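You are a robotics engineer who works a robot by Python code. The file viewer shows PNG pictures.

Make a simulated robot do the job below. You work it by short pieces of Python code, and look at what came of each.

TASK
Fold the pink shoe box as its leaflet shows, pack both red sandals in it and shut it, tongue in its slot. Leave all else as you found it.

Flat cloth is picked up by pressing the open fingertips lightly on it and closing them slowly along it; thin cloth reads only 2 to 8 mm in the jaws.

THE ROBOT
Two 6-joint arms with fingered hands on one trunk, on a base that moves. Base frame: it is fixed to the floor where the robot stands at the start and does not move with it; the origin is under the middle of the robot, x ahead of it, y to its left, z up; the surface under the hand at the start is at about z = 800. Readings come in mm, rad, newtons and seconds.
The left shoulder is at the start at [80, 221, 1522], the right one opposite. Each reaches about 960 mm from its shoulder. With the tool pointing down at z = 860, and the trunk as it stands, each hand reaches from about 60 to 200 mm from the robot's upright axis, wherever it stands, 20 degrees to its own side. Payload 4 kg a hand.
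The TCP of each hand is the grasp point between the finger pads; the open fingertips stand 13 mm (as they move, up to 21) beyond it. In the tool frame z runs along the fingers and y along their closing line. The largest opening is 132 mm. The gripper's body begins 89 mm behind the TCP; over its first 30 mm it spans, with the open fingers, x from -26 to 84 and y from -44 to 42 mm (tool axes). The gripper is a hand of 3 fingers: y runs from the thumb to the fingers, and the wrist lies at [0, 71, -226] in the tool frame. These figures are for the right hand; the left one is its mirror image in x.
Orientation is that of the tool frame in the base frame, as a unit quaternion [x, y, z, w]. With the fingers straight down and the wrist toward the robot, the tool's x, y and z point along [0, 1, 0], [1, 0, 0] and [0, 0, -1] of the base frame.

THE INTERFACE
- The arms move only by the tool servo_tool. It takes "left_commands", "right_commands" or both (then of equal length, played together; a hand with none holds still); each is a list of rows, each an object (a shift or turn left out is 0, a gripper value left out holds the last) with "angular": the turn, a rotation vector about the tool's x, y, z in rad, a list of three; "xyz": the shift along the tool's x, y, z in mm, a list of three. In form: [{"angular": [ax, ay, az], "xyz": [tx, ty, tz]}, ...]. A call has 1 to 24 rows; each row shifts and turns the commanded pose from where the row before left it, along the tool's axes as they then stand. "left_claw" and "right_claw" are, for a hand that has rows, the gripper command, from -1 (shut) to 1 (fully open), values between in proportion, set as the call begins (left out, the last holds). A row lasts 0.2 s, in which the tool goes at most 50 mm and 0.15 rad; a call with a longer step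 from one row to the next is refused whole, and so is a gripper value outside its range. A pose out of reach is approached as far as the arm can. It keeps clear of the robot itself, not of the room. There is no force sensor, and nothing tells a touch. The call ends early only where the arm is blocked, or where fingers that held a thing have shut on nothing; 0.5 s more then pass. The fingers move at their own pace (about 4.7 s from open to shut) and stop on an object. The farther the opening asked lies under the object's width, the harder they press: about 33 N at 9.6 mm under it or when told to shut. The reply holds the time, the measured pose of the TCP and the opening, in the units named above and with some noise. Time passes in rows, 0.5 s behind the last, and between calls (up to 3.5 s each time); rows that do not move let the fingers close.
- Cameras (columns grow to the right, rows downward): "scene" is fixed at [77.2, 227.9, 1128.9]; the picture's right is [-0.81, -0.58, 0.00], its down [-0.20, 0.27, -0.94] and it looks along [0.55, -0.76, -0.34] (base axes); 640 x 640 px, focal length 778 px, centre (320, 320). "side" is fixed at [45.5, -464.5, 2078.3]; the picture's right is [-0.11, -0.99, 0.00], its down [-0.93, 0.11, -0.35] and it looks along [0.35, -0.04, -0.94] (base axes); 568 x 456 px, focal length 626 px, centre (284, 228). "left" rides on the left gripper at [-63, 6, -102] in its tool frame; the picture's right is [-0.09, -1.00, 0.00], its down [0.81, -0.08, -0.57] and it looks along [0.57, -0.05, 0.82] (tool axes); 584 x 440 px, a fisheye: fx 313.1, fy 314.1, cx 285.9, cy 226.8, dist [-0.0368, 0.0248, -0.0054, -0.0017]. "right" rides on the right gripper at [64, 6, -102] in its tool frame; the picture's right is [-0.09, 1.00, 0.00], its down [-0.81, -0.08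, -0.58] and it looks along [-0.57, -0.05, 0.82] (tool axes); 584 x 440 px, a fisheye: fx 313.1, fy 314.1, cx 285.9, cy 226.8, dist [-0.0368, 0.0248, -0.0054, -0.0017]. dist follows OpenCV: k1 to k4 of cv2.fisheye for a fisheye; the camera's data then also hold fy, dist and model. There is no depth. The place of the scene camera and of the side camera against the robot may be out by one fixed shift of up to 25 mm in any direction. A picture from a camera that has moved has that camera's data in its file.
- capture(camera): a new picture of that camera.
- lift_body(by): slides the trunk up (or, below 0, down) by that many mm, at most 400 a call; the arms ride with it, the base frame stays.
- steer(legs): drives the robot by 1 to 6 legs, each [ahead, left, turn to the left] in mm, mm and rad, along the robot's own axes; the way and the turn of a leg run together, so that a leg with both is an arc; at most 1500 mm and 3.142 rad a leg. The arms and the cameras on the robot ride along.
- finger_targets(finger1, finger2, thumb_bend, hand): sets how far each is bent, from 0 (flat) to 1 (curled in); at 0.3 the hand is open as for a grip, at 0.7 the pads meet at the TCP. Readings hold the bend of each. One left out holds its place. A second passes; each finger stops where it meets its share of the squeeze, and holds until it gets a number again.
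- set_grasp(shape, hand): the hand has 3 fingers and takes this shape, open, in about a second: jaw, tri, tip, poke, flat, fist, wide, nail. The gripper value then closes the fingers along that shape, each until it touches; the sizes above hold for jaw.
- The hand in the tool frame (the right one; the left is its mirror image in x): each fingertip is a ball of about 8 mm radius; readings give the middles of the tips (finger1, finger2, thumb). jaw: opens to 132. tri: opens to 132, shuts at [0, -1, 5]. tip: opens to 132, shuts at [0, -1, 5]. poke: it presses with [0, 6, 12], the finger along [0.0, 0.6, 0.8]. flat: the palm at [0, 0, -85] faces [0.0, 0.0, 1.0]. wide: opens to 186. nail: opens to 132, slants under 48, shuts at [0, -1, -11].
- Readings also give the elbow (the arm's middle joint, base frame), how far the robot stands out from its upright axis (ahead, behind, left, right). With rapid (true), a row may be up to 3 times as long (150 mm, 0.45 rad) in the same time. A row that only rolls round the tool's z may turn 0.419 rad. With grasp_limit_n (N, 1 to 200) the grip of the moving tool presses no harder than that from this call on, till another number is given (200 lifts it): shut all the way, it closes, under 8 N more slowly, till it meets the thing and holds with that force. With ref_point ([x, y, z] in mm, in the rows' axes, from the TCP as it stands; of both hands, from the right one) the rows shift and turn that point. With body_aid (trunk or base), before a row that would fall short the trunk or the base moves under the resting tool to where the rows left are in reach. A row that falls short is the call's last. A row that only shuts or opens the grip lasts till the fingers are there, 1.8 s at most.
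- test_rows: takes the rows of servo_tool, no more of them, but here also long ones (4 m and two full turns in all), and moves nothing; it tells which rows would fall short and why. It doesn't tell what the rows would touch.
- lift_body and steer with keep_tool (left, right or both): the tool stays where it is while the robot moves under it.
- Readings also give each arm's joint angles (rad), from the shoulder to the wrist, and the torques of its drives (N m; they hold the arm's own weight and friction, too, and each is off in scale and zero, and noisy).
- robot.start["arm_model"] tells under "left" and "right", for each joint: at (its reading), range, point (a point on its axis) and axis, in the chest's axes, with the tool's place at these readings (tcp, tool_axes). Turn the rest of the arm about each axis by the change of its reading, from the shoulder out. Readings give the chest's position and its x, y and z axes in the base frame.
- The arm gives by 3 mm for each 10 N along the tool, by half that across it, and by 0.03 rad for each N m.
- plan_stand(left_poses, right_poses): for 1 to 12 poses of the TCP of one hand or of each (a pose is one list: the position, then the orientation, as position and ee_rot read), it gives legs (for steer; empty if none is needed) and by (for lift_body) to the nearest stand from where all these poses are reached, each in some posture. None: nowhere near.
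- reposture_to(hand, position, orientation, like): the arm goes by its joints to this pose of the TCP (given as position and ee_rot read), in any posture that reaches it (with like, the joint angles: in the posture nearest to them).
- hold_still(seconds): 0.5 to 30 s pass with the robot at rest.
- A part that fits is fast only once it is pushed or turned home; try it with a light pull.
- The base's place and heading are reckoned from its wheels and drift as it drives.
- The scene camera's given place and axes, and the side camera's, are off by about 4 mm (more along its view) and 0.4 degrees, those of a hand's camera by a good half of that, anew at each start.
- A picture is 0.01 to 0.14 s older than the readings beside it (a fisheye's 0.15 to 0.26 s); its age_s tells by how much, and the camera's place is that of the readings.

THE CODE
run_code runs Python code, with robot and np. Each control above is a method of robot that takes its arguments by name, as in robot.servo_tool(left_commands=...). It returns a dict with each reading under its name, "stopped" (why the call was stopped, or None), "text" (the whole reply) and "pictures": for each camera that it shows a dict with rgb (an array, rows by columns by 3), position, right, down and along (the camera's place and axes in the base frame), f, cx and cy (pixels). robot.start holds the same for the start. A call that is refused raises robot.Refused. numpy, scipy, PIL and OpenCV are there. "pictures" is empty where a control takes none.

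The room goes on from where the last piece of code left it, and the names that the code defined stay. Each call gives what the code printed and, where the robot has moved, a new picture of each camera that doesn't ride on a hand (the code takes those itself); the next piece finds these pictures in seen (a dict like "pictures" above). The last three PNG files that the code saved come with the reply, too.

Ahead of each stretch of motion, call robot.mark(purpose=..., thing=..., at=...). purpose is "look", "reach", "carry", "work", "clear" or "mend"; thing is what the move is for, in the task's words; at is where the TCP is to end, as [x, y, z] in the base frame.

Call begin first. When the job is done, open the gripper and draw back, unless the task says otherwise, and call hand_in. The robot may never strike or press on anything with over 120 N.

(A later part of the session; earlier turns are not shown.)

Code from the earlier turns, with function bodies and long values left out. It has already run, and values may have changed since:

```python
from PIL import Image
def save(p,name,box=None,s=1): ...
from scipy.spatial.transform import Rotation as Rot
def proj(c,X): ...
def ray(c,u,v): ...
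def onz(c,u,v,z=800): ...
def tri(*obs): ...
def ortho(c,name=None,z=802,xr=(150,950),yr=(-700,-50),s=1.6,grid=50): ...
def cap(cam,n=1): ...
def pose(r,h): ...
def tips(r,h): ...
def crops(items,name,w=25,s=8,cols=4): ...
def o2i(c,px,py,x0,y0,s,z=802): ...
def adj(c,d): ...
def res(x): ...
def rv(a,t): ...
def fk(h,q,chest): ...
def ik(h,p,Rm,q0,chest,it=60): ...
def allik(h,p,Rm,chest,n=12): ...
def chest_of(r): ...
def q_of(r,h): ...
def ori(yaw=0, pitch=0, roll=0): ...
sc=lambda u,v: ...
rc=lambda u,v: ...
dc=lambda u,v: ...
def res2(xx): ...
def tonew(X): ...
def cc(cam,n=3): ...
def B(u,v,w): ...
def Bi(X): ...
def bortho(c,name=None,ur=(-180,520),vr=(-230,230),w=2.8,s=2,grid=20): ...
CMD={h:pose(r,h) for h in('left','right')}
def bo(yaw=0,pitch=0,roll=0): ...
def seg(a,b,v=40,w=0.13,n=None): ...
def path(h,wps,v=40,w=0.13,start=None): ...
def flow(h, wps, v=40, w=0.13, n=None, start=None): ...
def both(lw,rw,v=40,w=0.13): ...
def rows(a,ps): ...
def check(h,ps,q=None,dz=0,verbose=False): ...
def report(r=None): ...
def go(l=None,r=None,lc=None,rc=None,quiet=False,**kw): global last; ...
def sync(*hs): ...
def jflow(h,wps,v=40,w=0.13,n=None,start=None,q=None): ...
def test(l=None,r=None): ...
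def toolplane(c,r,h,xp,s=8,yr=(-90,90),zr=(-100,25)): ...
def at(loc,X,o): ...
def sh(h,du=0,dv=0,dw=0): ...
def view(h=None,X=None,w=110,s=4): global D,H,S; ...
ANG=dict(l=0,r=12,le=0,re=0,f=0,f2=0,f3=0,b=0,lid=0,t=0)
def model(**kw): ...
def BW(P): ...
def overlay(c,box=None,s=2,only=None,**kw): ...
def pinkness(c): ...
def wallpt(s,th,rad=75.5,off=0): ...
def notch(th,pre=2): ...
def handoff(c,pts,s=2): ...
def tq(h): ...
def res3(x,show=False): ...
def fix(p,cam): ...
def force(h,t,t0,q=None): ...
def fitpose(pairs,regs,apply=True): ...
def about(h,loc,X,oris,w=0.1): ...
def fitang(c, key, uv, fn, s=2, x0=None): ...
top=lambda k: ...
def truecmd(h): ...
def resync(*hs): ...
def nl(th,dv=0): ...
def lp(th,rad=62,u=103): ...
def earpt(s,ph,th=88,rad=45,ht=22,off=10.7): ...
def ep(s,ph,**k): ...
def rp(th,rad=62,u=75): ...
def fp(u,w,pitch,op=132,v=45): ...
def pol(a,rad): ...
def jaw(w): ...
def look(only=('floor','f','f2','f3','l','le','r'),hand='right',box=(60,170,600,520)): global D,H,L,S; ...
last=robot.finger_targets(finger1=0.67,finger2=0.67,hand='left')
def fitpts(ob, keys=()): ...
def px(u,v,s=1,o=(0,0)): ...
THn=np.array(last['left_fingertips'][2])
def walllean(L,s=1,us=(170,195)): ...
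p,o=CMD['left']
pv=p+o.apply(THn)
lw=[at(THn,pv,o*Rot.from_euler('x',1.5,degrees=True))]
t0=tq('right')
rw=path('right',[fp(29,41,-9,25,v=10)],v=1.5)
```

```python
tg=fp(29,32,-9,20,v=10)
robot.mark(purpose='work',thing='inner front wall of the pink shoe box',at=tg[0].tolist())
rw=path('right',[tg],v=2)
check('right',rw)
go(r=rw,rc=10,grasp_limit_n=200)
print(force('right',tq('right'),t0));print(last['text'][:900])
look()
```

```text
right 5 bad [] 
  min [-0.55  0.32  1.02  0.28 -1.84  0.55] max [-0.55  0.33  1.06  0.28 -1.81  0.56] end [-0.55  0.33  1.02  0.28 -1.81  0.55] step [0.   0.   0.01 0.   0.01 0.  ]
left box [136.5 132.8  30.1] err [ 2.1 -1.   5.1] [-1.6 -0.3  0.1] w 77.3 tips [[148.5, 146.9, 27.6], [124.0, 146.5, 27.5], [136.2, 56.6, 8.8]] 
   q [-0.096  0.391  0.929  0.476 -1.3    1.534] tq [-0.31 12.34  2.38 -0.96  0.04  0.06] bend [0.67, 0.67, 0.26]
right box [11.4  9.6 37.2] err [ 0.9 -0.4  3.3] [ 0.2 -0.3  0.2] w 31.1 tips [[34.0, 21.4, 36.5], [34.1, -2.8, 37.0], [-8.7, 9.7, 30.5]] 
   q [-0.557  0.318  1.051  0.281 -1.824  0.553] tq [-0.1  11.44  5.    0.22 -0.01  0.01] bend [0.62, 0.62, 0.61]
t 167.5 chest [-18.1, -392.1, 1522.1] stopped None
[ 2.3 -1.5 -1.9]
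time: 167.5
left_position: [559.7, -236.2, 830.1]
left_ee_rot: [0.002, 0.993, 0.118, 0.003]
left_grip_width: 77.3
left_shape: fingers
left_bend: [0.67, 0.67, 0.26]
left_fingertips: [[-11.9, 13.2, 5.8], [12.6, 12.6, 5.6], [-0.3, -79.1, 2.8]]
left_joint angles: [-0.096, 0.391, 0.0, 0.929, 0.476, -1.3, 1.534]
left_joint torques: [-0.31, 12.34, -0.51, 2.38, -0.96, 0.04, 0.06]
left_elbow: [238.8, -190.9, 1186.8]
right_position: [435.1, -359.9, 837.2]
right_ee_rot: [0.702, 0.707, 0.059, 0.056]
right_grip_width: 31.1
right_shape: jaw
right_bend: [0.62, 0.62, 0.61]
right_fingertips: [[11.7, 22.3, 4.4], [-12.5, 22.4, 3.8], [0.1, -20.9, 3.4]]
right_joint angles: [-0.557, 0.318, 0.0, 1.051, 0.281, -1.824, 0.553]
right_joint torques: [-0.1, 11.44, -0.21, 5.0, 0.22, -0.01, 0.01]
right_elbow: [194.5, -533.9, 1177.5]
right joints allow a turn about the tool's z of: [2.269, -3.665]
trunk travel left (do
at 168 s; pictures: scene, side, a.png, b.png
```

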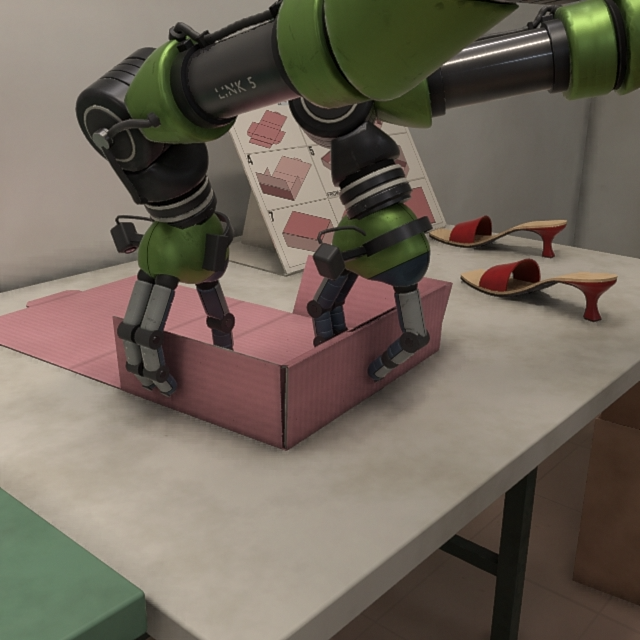

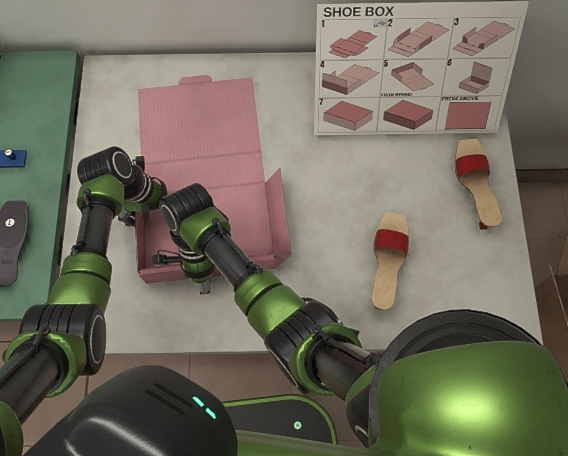

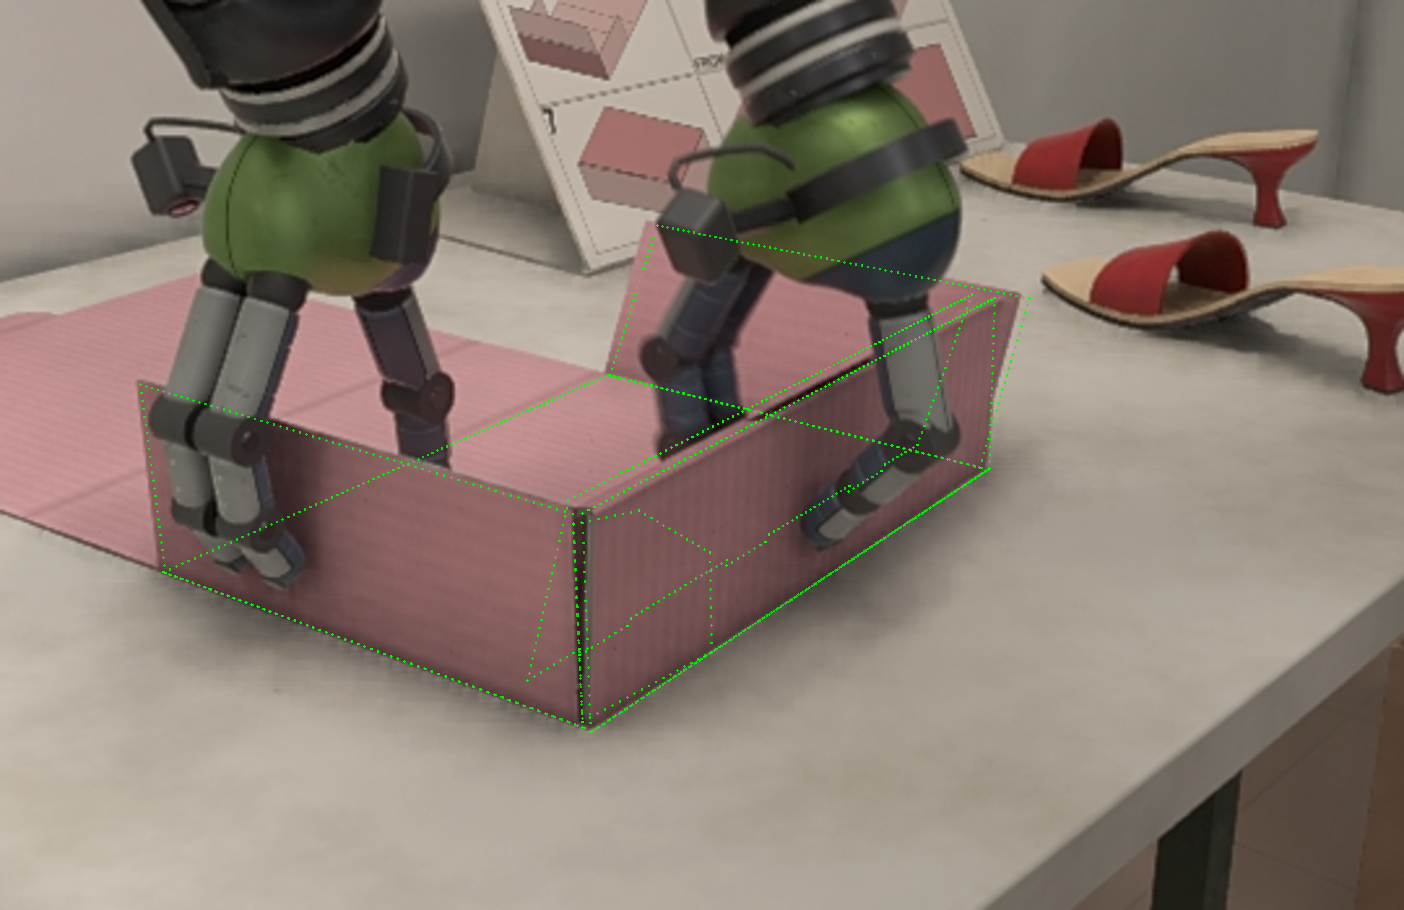

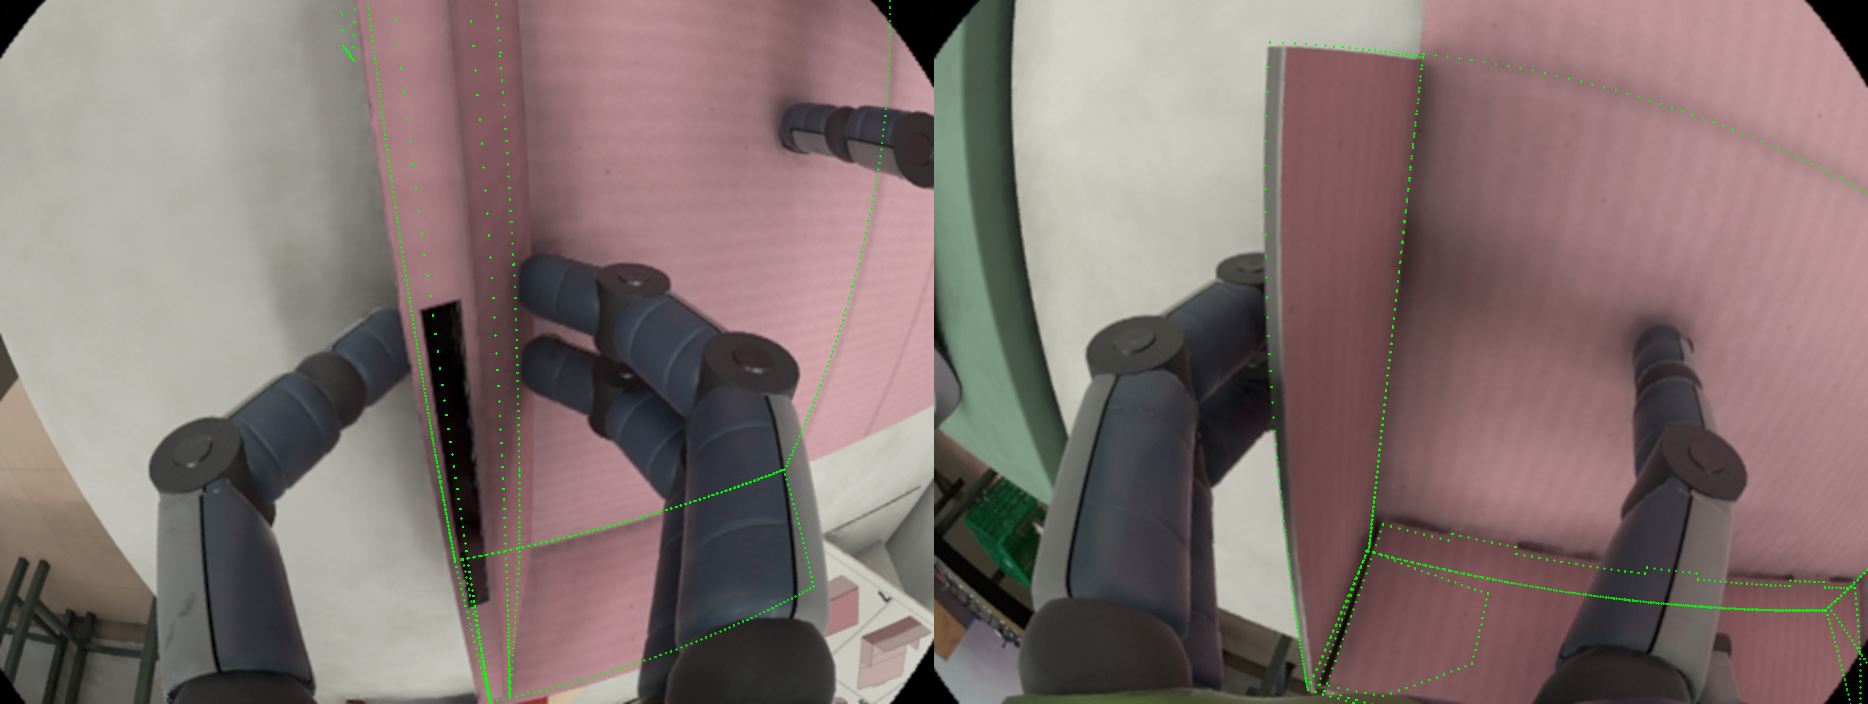

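```python
tg=sh('right',du=-5,dw=-2)
robot.mark(purpose='work',thing='inner front wall of the pink shoe box',at=tg[0].tolist())
rw=path('right',[tg],v=0.7)
go(r=rw,rc=0)
print(force('right',tq('right'),t0))
look()
```

```text
left box [136.7 132.8  30. ] err [ 2.3 -1.   5. ] [-1.8 -0.2 -0.1] w 77.3 tips [[148.8, 146.8, 27.5], [124.3, 146.5, 27.4], [136.1, 56.5, 8.9]] 
   q [-0.096  0.391  0.93   0.478 -1.304  1.532] tq [-0.36 12.18  3.38 -0.96  0.44  0.03] bend [0.67, 0.67, 0.26]
right box [ 9.1  9.9 35.2] err [ 3.6 -0.   3.3] [ 0.1 -0.6  0. ] w 24.5 tips [[28.0, 22.7, 33.7], [28.4, -1.8, 34.4], [-6.4, 10.5, 31.2]] 
   q [-0.562  0.302  1.068  0.281 -1.82   0.562] tq [-1.79  6.55  3.25  1.07 -1.36  0.06] bend [0.64, 0.64, 0.63]
t 170.2 chest [-17.6, -391.8, 1520.7] stopped None
[ 9.4 -1.4 -1.5]
at 170 s; pictures: scene, side, a.png, b.png
```

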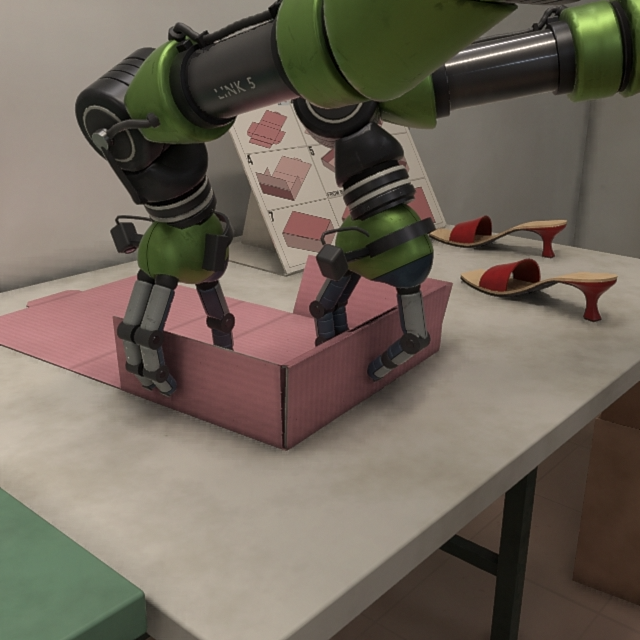

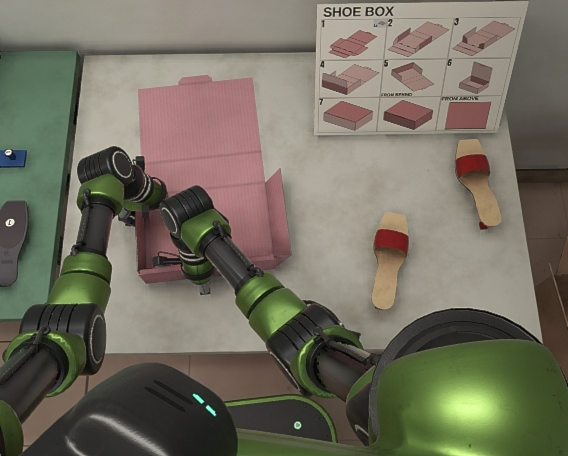

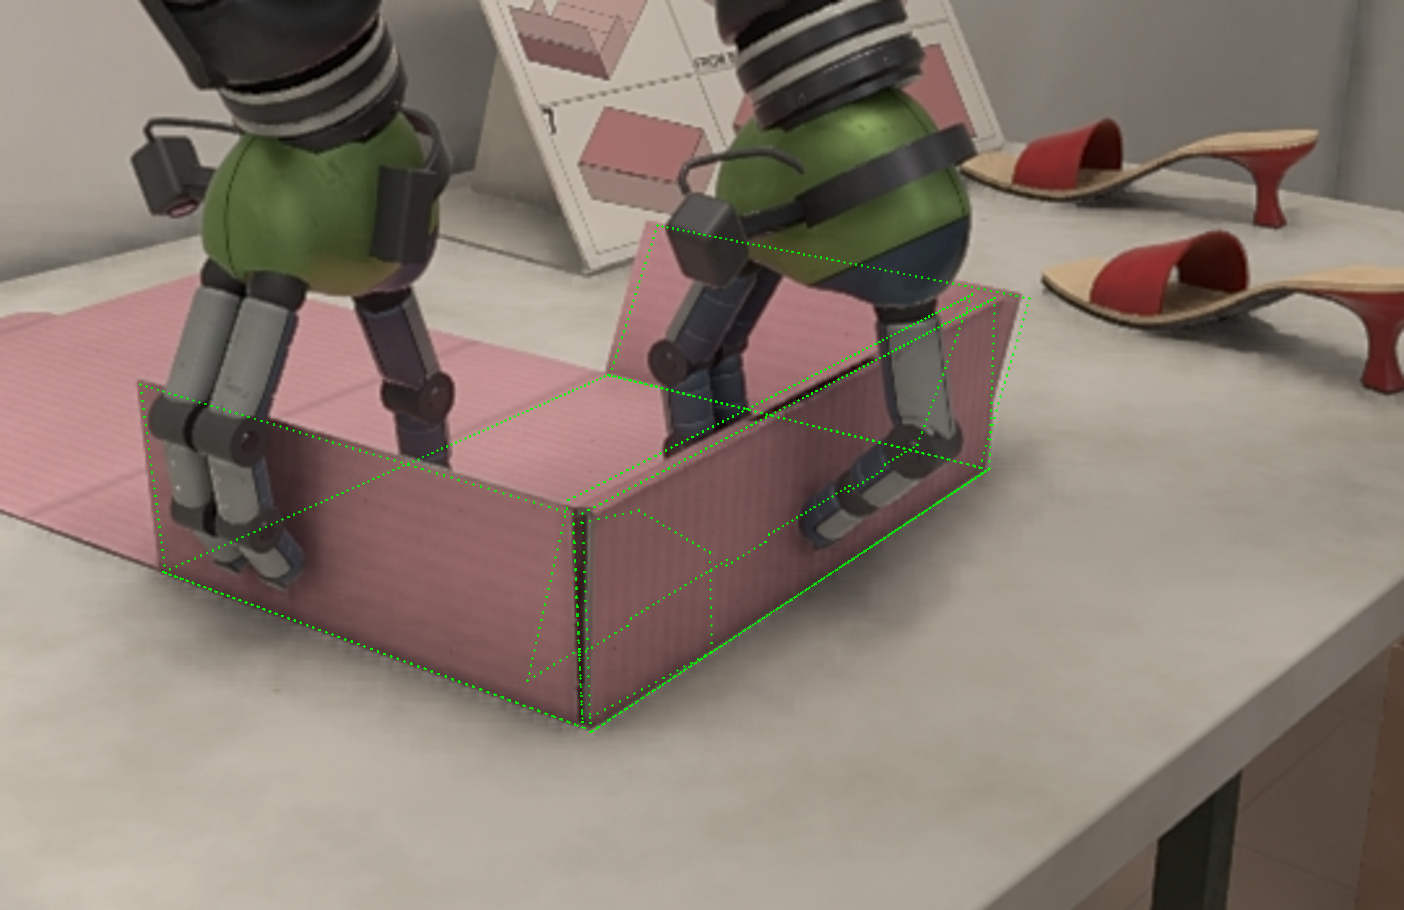

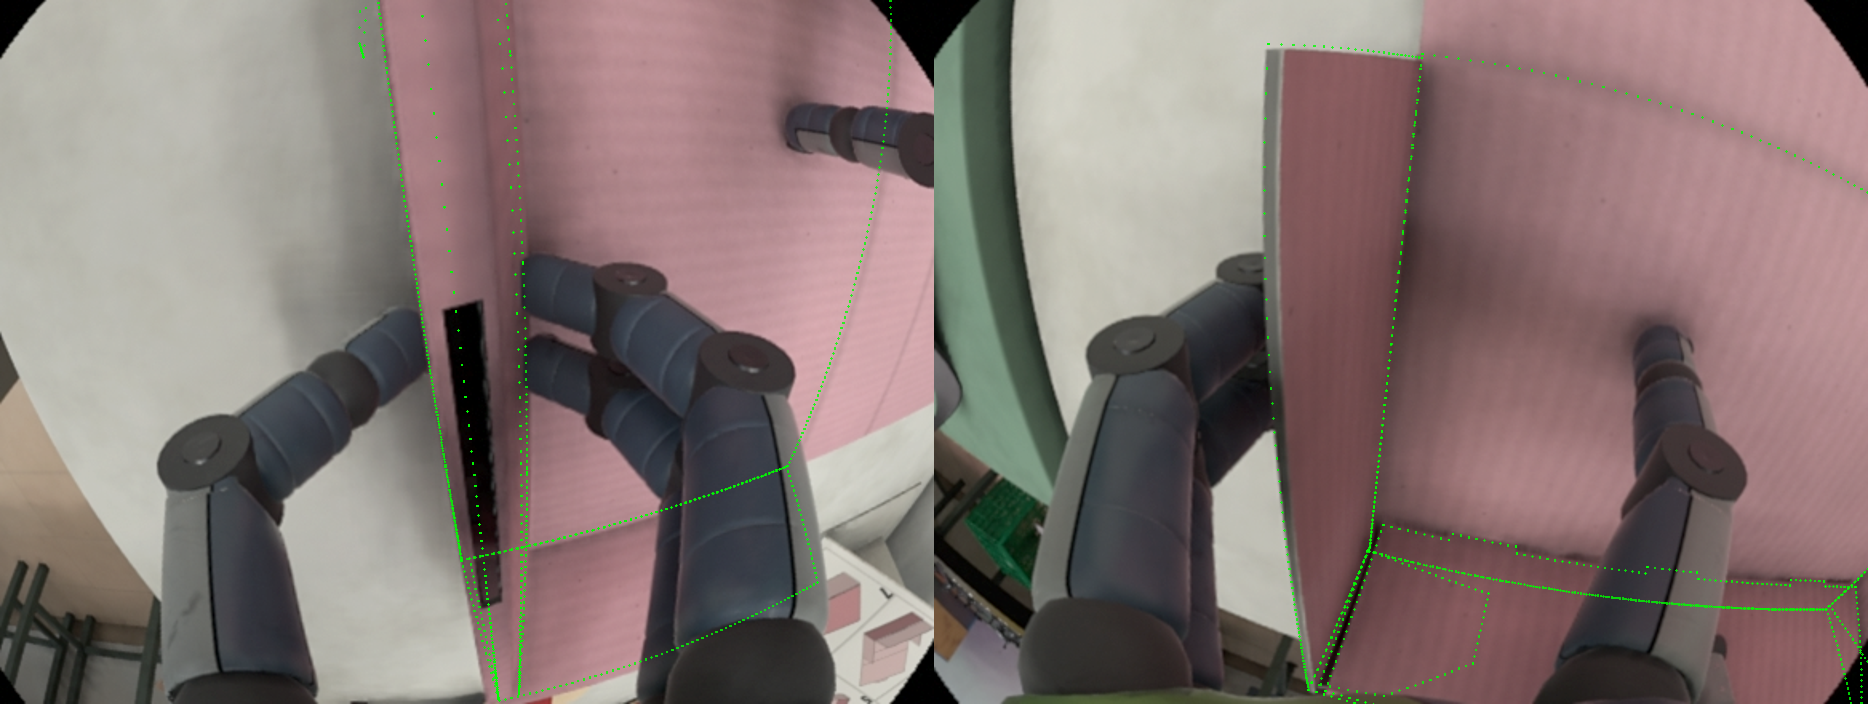

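```python
last=robot.hold_still(seconds=0.5);report();print(last['right_fingertips'],force('right',tq('right'),t0))
L=cc('left',4);H=cc('right',3);S=cc('scene',4)
def gam(c,box,s,g=0.6):
    im=Image.fromarray((255*(c['rgb']/255.)**g).astype(np.uint8)).crop(box);return np.array(im.resize((int(im.width*s),int(im.height*s)),Image.BICUBIC))
save(gam(L,(220,290,584,440),5),'a.png');save(gam(S,(240,270,470,460),6),'b.png')
print(truecmd('right')-CMD['right'][0],truecmd('left')-CMD['left'][0])
```

```text
left box [136.6 132.8  30. ] err [ 2.2 -1.   5. ] [-1.8 -0.2 -0.1] w 77.3 tips [[148.7, 146.8, 27.5], [124.2, 146.5, 27.4], [136.0, 56.5, 8.9]] 
   q [-0.096  0.391  0.93   0.478 -1.302  1.532] tq [-0.21 12.28  3.45 -0.96  0.43 -0.02] bend [0.67, 0.67, 0.26]
right box [ 9.   9.9 35.2] err [ 3.5 -0.   3.3] [ 0.1 -0.7  0. ] w 24.5 tips [[27.9, 22.7, 33.7], [28.3, -1.8, 34.4], [-6.5, 10.5, 31.1]] 
   q [-0.562  0.302  1.07   0.281 -1.82   0.562] tq [-1.83  6.81  3.06  1.1  -1.45  0.05] bend [0.64, 0.64, 0.63]
t 170.8 chest [-17.7, -391.8, 1520.7] stopped None
[[12.8, 18.4, 4.7], [-11.7, 18.9, 4.0], [0.6, -15.9, 1.4]] [ 9.6 -1.3 -1.8]
[ 0.556 -0.488  0.729] [-0.247  0.341 -0.111]
at 171 s; pictures: scene, side, a.png, b.png
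```

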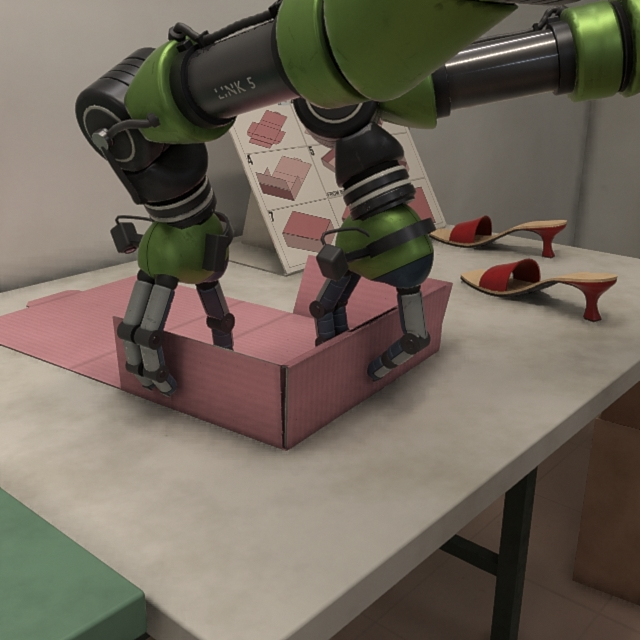

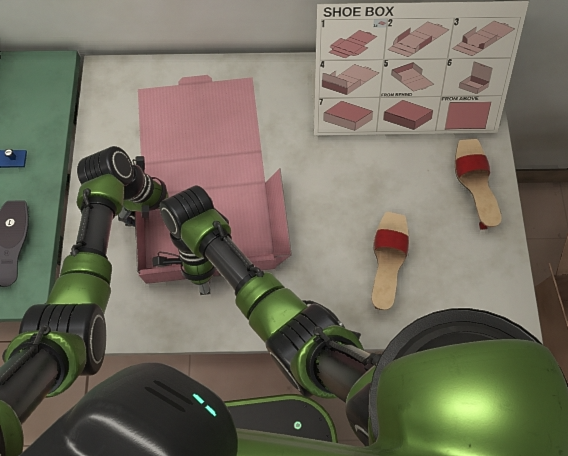

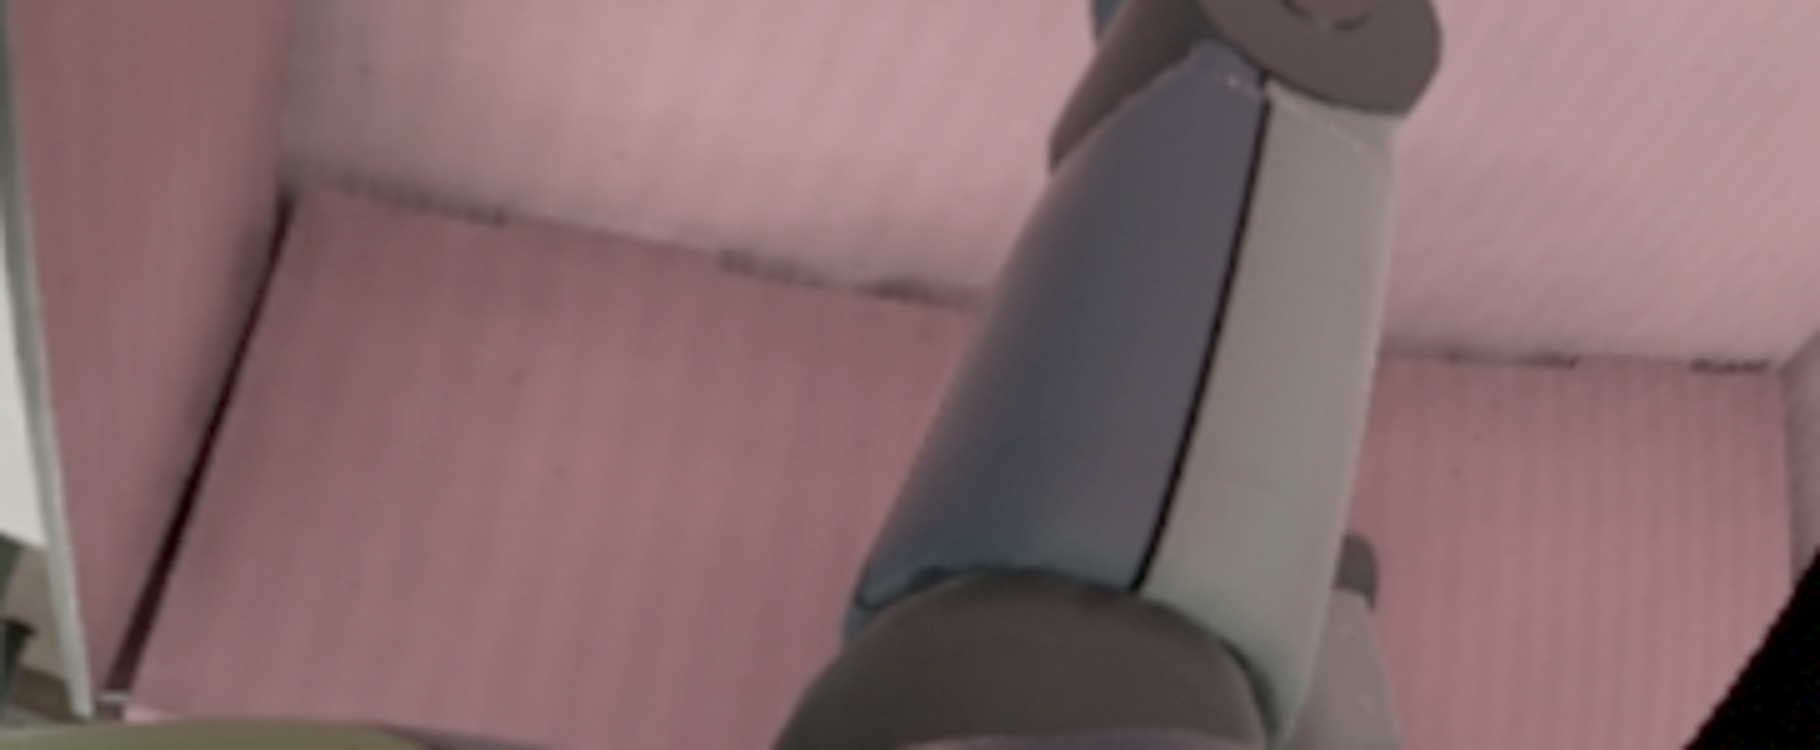

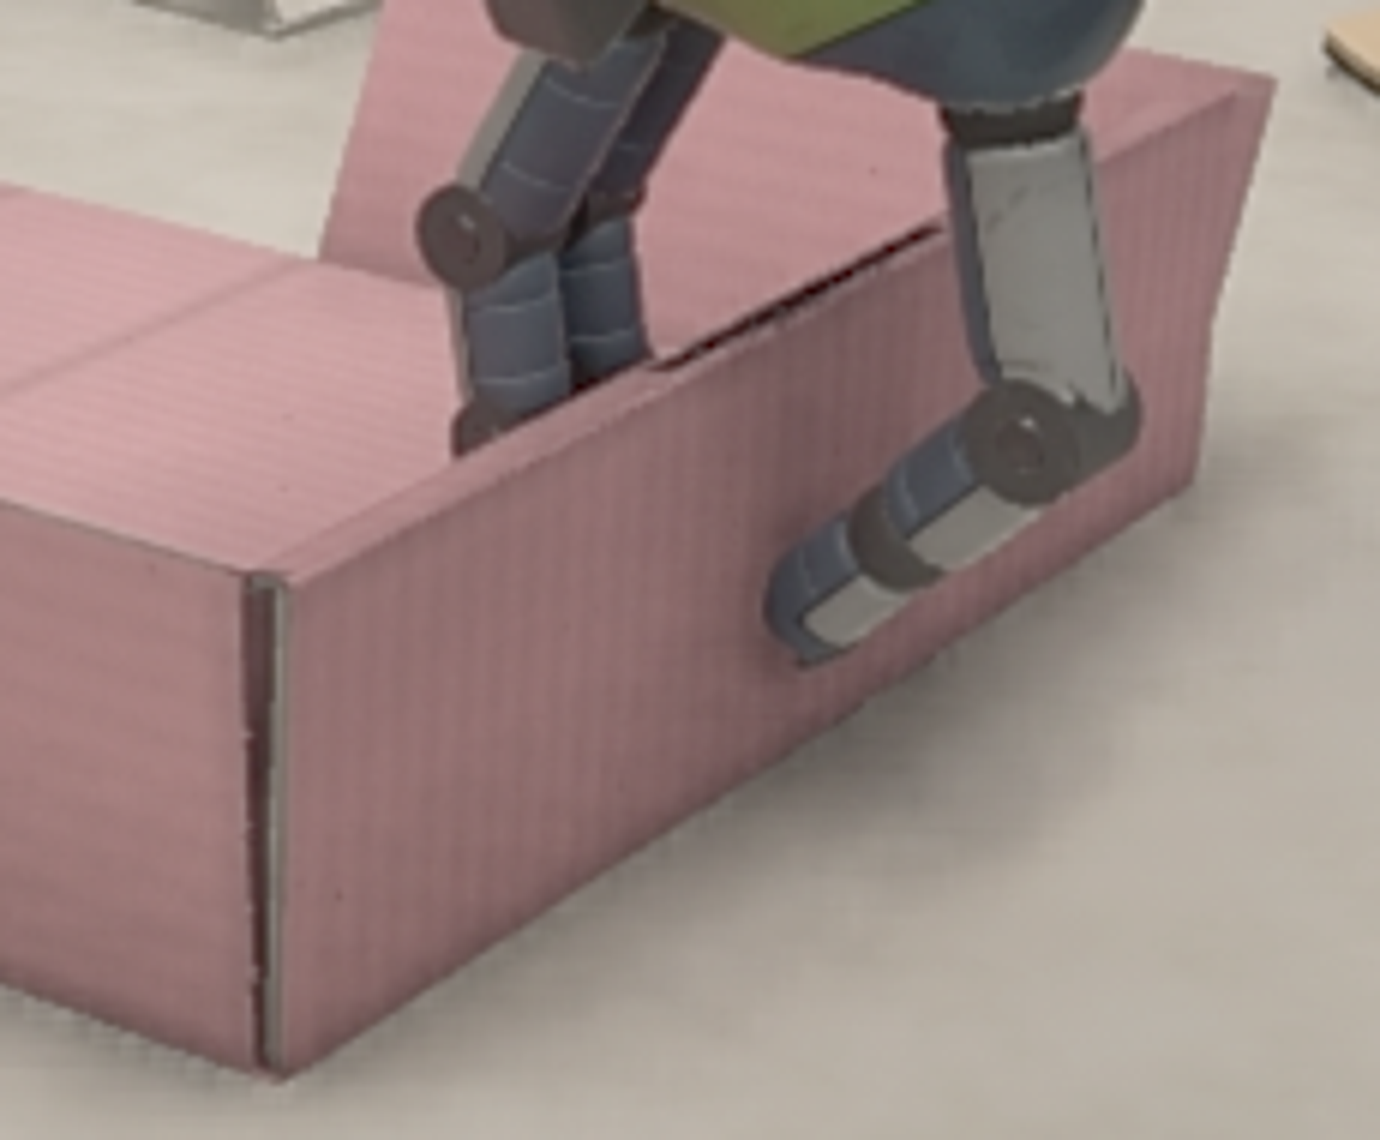

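```python
p,o=CMD['right'];loc=np.array([0,-8,2.5]);X=p+o.apply(loc)
tg=at(loc,X+B(-1,0,1.5)-B(0,0,0),bo(0,-22))
robot.mark(purpose='work',thing='inner front wall of the pink shoe box',at=tg[0].tolist())
rw=path('right',[tg],w=0.035);check('right',rw)
go(r=rw)
print(force('right',tq('right'),t0))
look()
```

```text
right 7 bad [] 
  min [-0.62  0.16  1.08  0.18 -1.8   0.56] max [-0.56  0.29  1.26  0.27 -1.68  0.62] end [-0.62  0.16  1.26  0.18 -1.68  0.62] step [0.01 0.02 0.04 0.02 0.02 0.01]
left box [136.4 132.5  30.4] err [ 2.  -1.3  5.4] [-1.8 -0.1 -0.2] w 77.4 tips [[148.5, 146.5, 27.9], [124.0, 146.3, 27.8], [135.9, 56.4, 9.1]] 
   q [-0.096  0.391  0.929  0.48  -1.304  1.532] tq [ 0.03 12.44  2.66 -0.98  0.64  0.06] bend [0.67, 0.67, 0.26]
right box [ 3.   7.2 35. ] err [-0.5 -2.8 -0. ] [-0.1  0.1  0.1] w 18.9 tips [[14.3, 19.1, 37.3], [14.0, -5.0, 37.3], [-6.2, 6.6, 30.5]] 
   q [-0.632  0.159  1.271  0.182 -1.688  0.623] tq [ 0.71 13.24  9.11 -0.14  0.54 -0.03] bend [0.7, 0.7, 0.65]
t 172.7 chest [-18.8, -393.2, 1521.5] stopped None
[ 1.2 -0.7 -9.2]
at 173 s; pictures: scene, side, a.png, b.png
```

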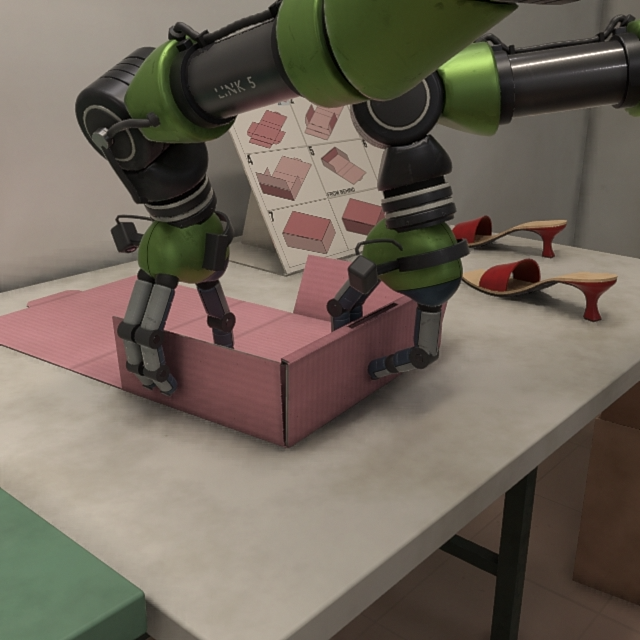

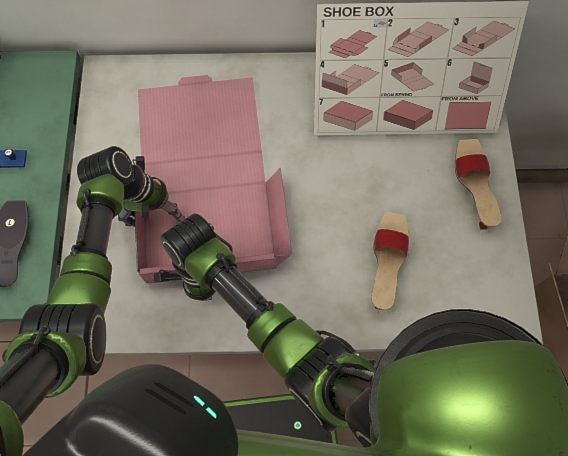

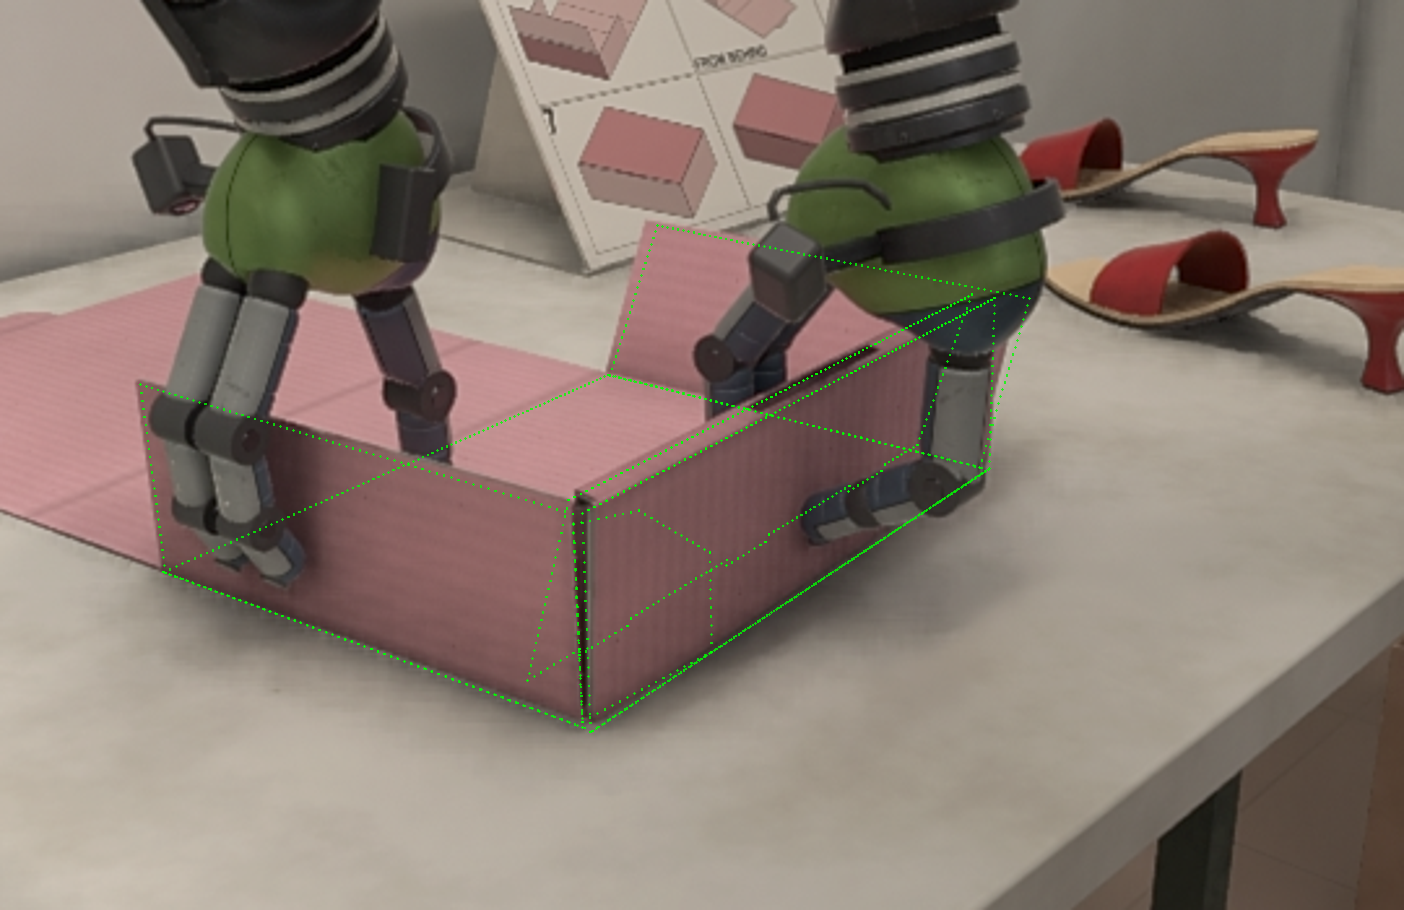

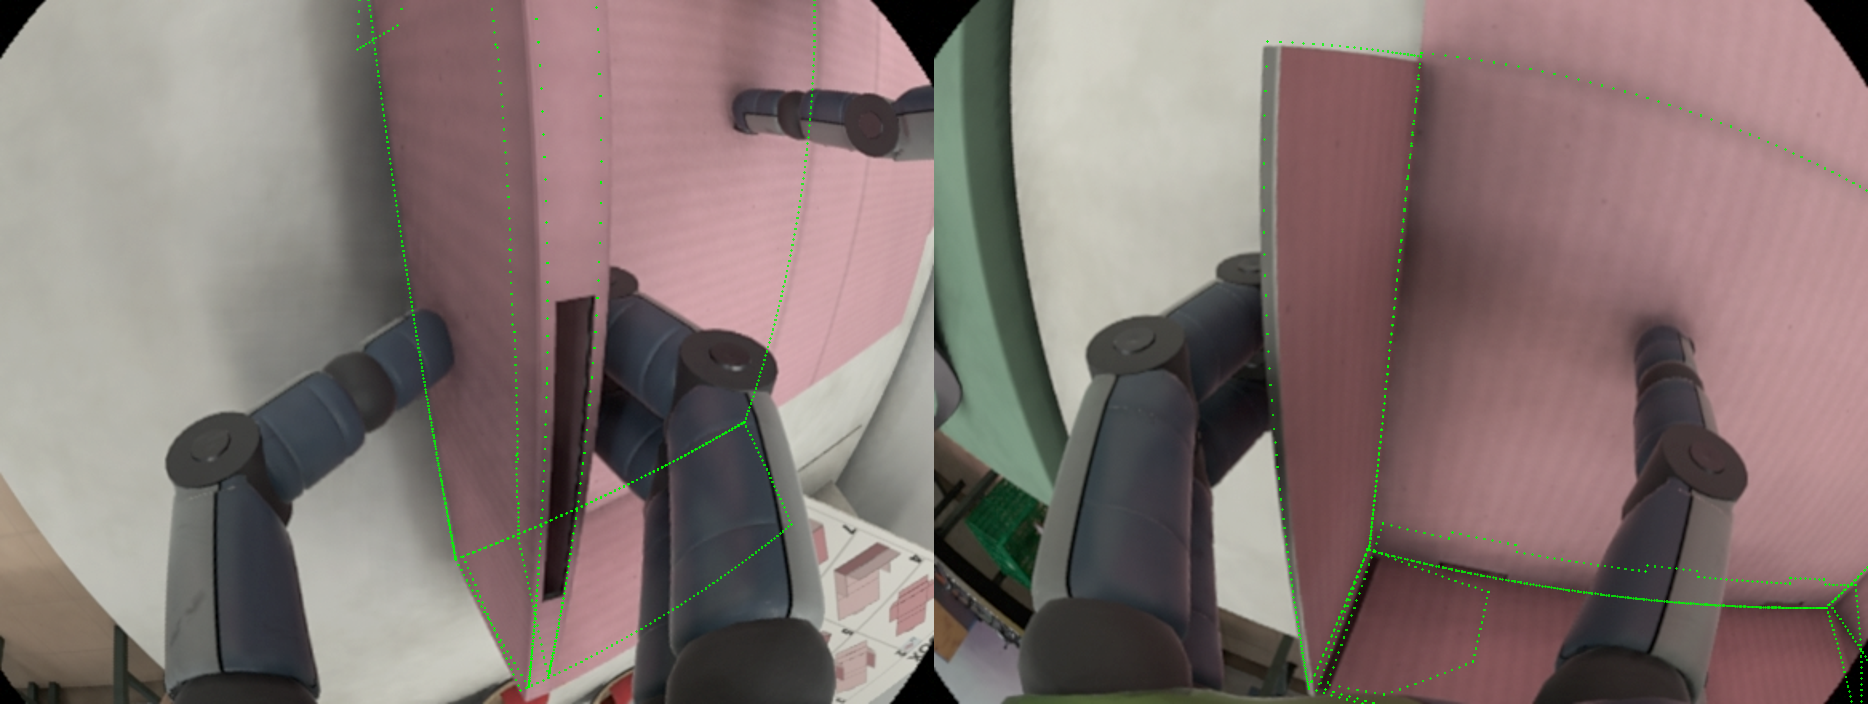

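```python
p,o=CMD['right'];loc=np.array([0,-3,2.5]);X=p+o.apply(loc)
tg=at(loc,X+B(0,0,-5)-B(0,0,0),bo(0,-6))
robot.mark(purpose='work',thing='inner front wall of the pink shoe box',at=tg[0].tolist())
rw=path('right',[tg],w=0.05);check('right',rw)
go(r=rw)
print(force('right',tq('right'),t0))
ANG.update(f=90,f2=85,f3=98)
look()
save(gam(L,(220,290,584,440),5),'c.png')
```

```text
right 6 bad [] 
  min [-0.61  0.19  0.96  0.21 -1.83  0.54] max [-0.55  0.36  1.22  0.3  -1.71  0.6 ] end [-0.55  0.36  0.96  0.3  -1.83  0.54] step [0.01 0.04 0.06 0.02 0.03 0.01]
left box [136.6 132.5  30. ] err [ 2.2 -1.3  5. ] [-1.6 -0.3  0. ] w 77.4 tips [[148.6, 146.6, 27.5], [124.1, 146.2, 27.4], [136.8, 57.2, 9.2]] 
   q [-0.096  0.393  0.925  0.476 -1.299  1.534] tq [-0.65 11.19  2.79 -1.01  0.07  0.11] bend [0.67, 0.67, 0.26]
right box [ 4.7 10.  33.5] err [ 0.3 -0.   4.1] [-0.1 -0.1 -0.1] w 16.9 tips [[14.1, 21.9, 32.4], [14.1, -2.0, 33.0], [-6.9, 9.7, 31.9]] 
   q [-0.552  0.346  0.993  0.304 -1.847  0.552] tq [-0.67 13.7   5.83  0.67  0.8  -0.14] bend [0.7, 0.7, 0.66]
t 174.5 chest [-19.2, -393.6, 1521.6] stopped None
[ 0.2 -4.7 -1.3]
at 175 s; pictures: scene, side, a.png, b.png, c.png
```

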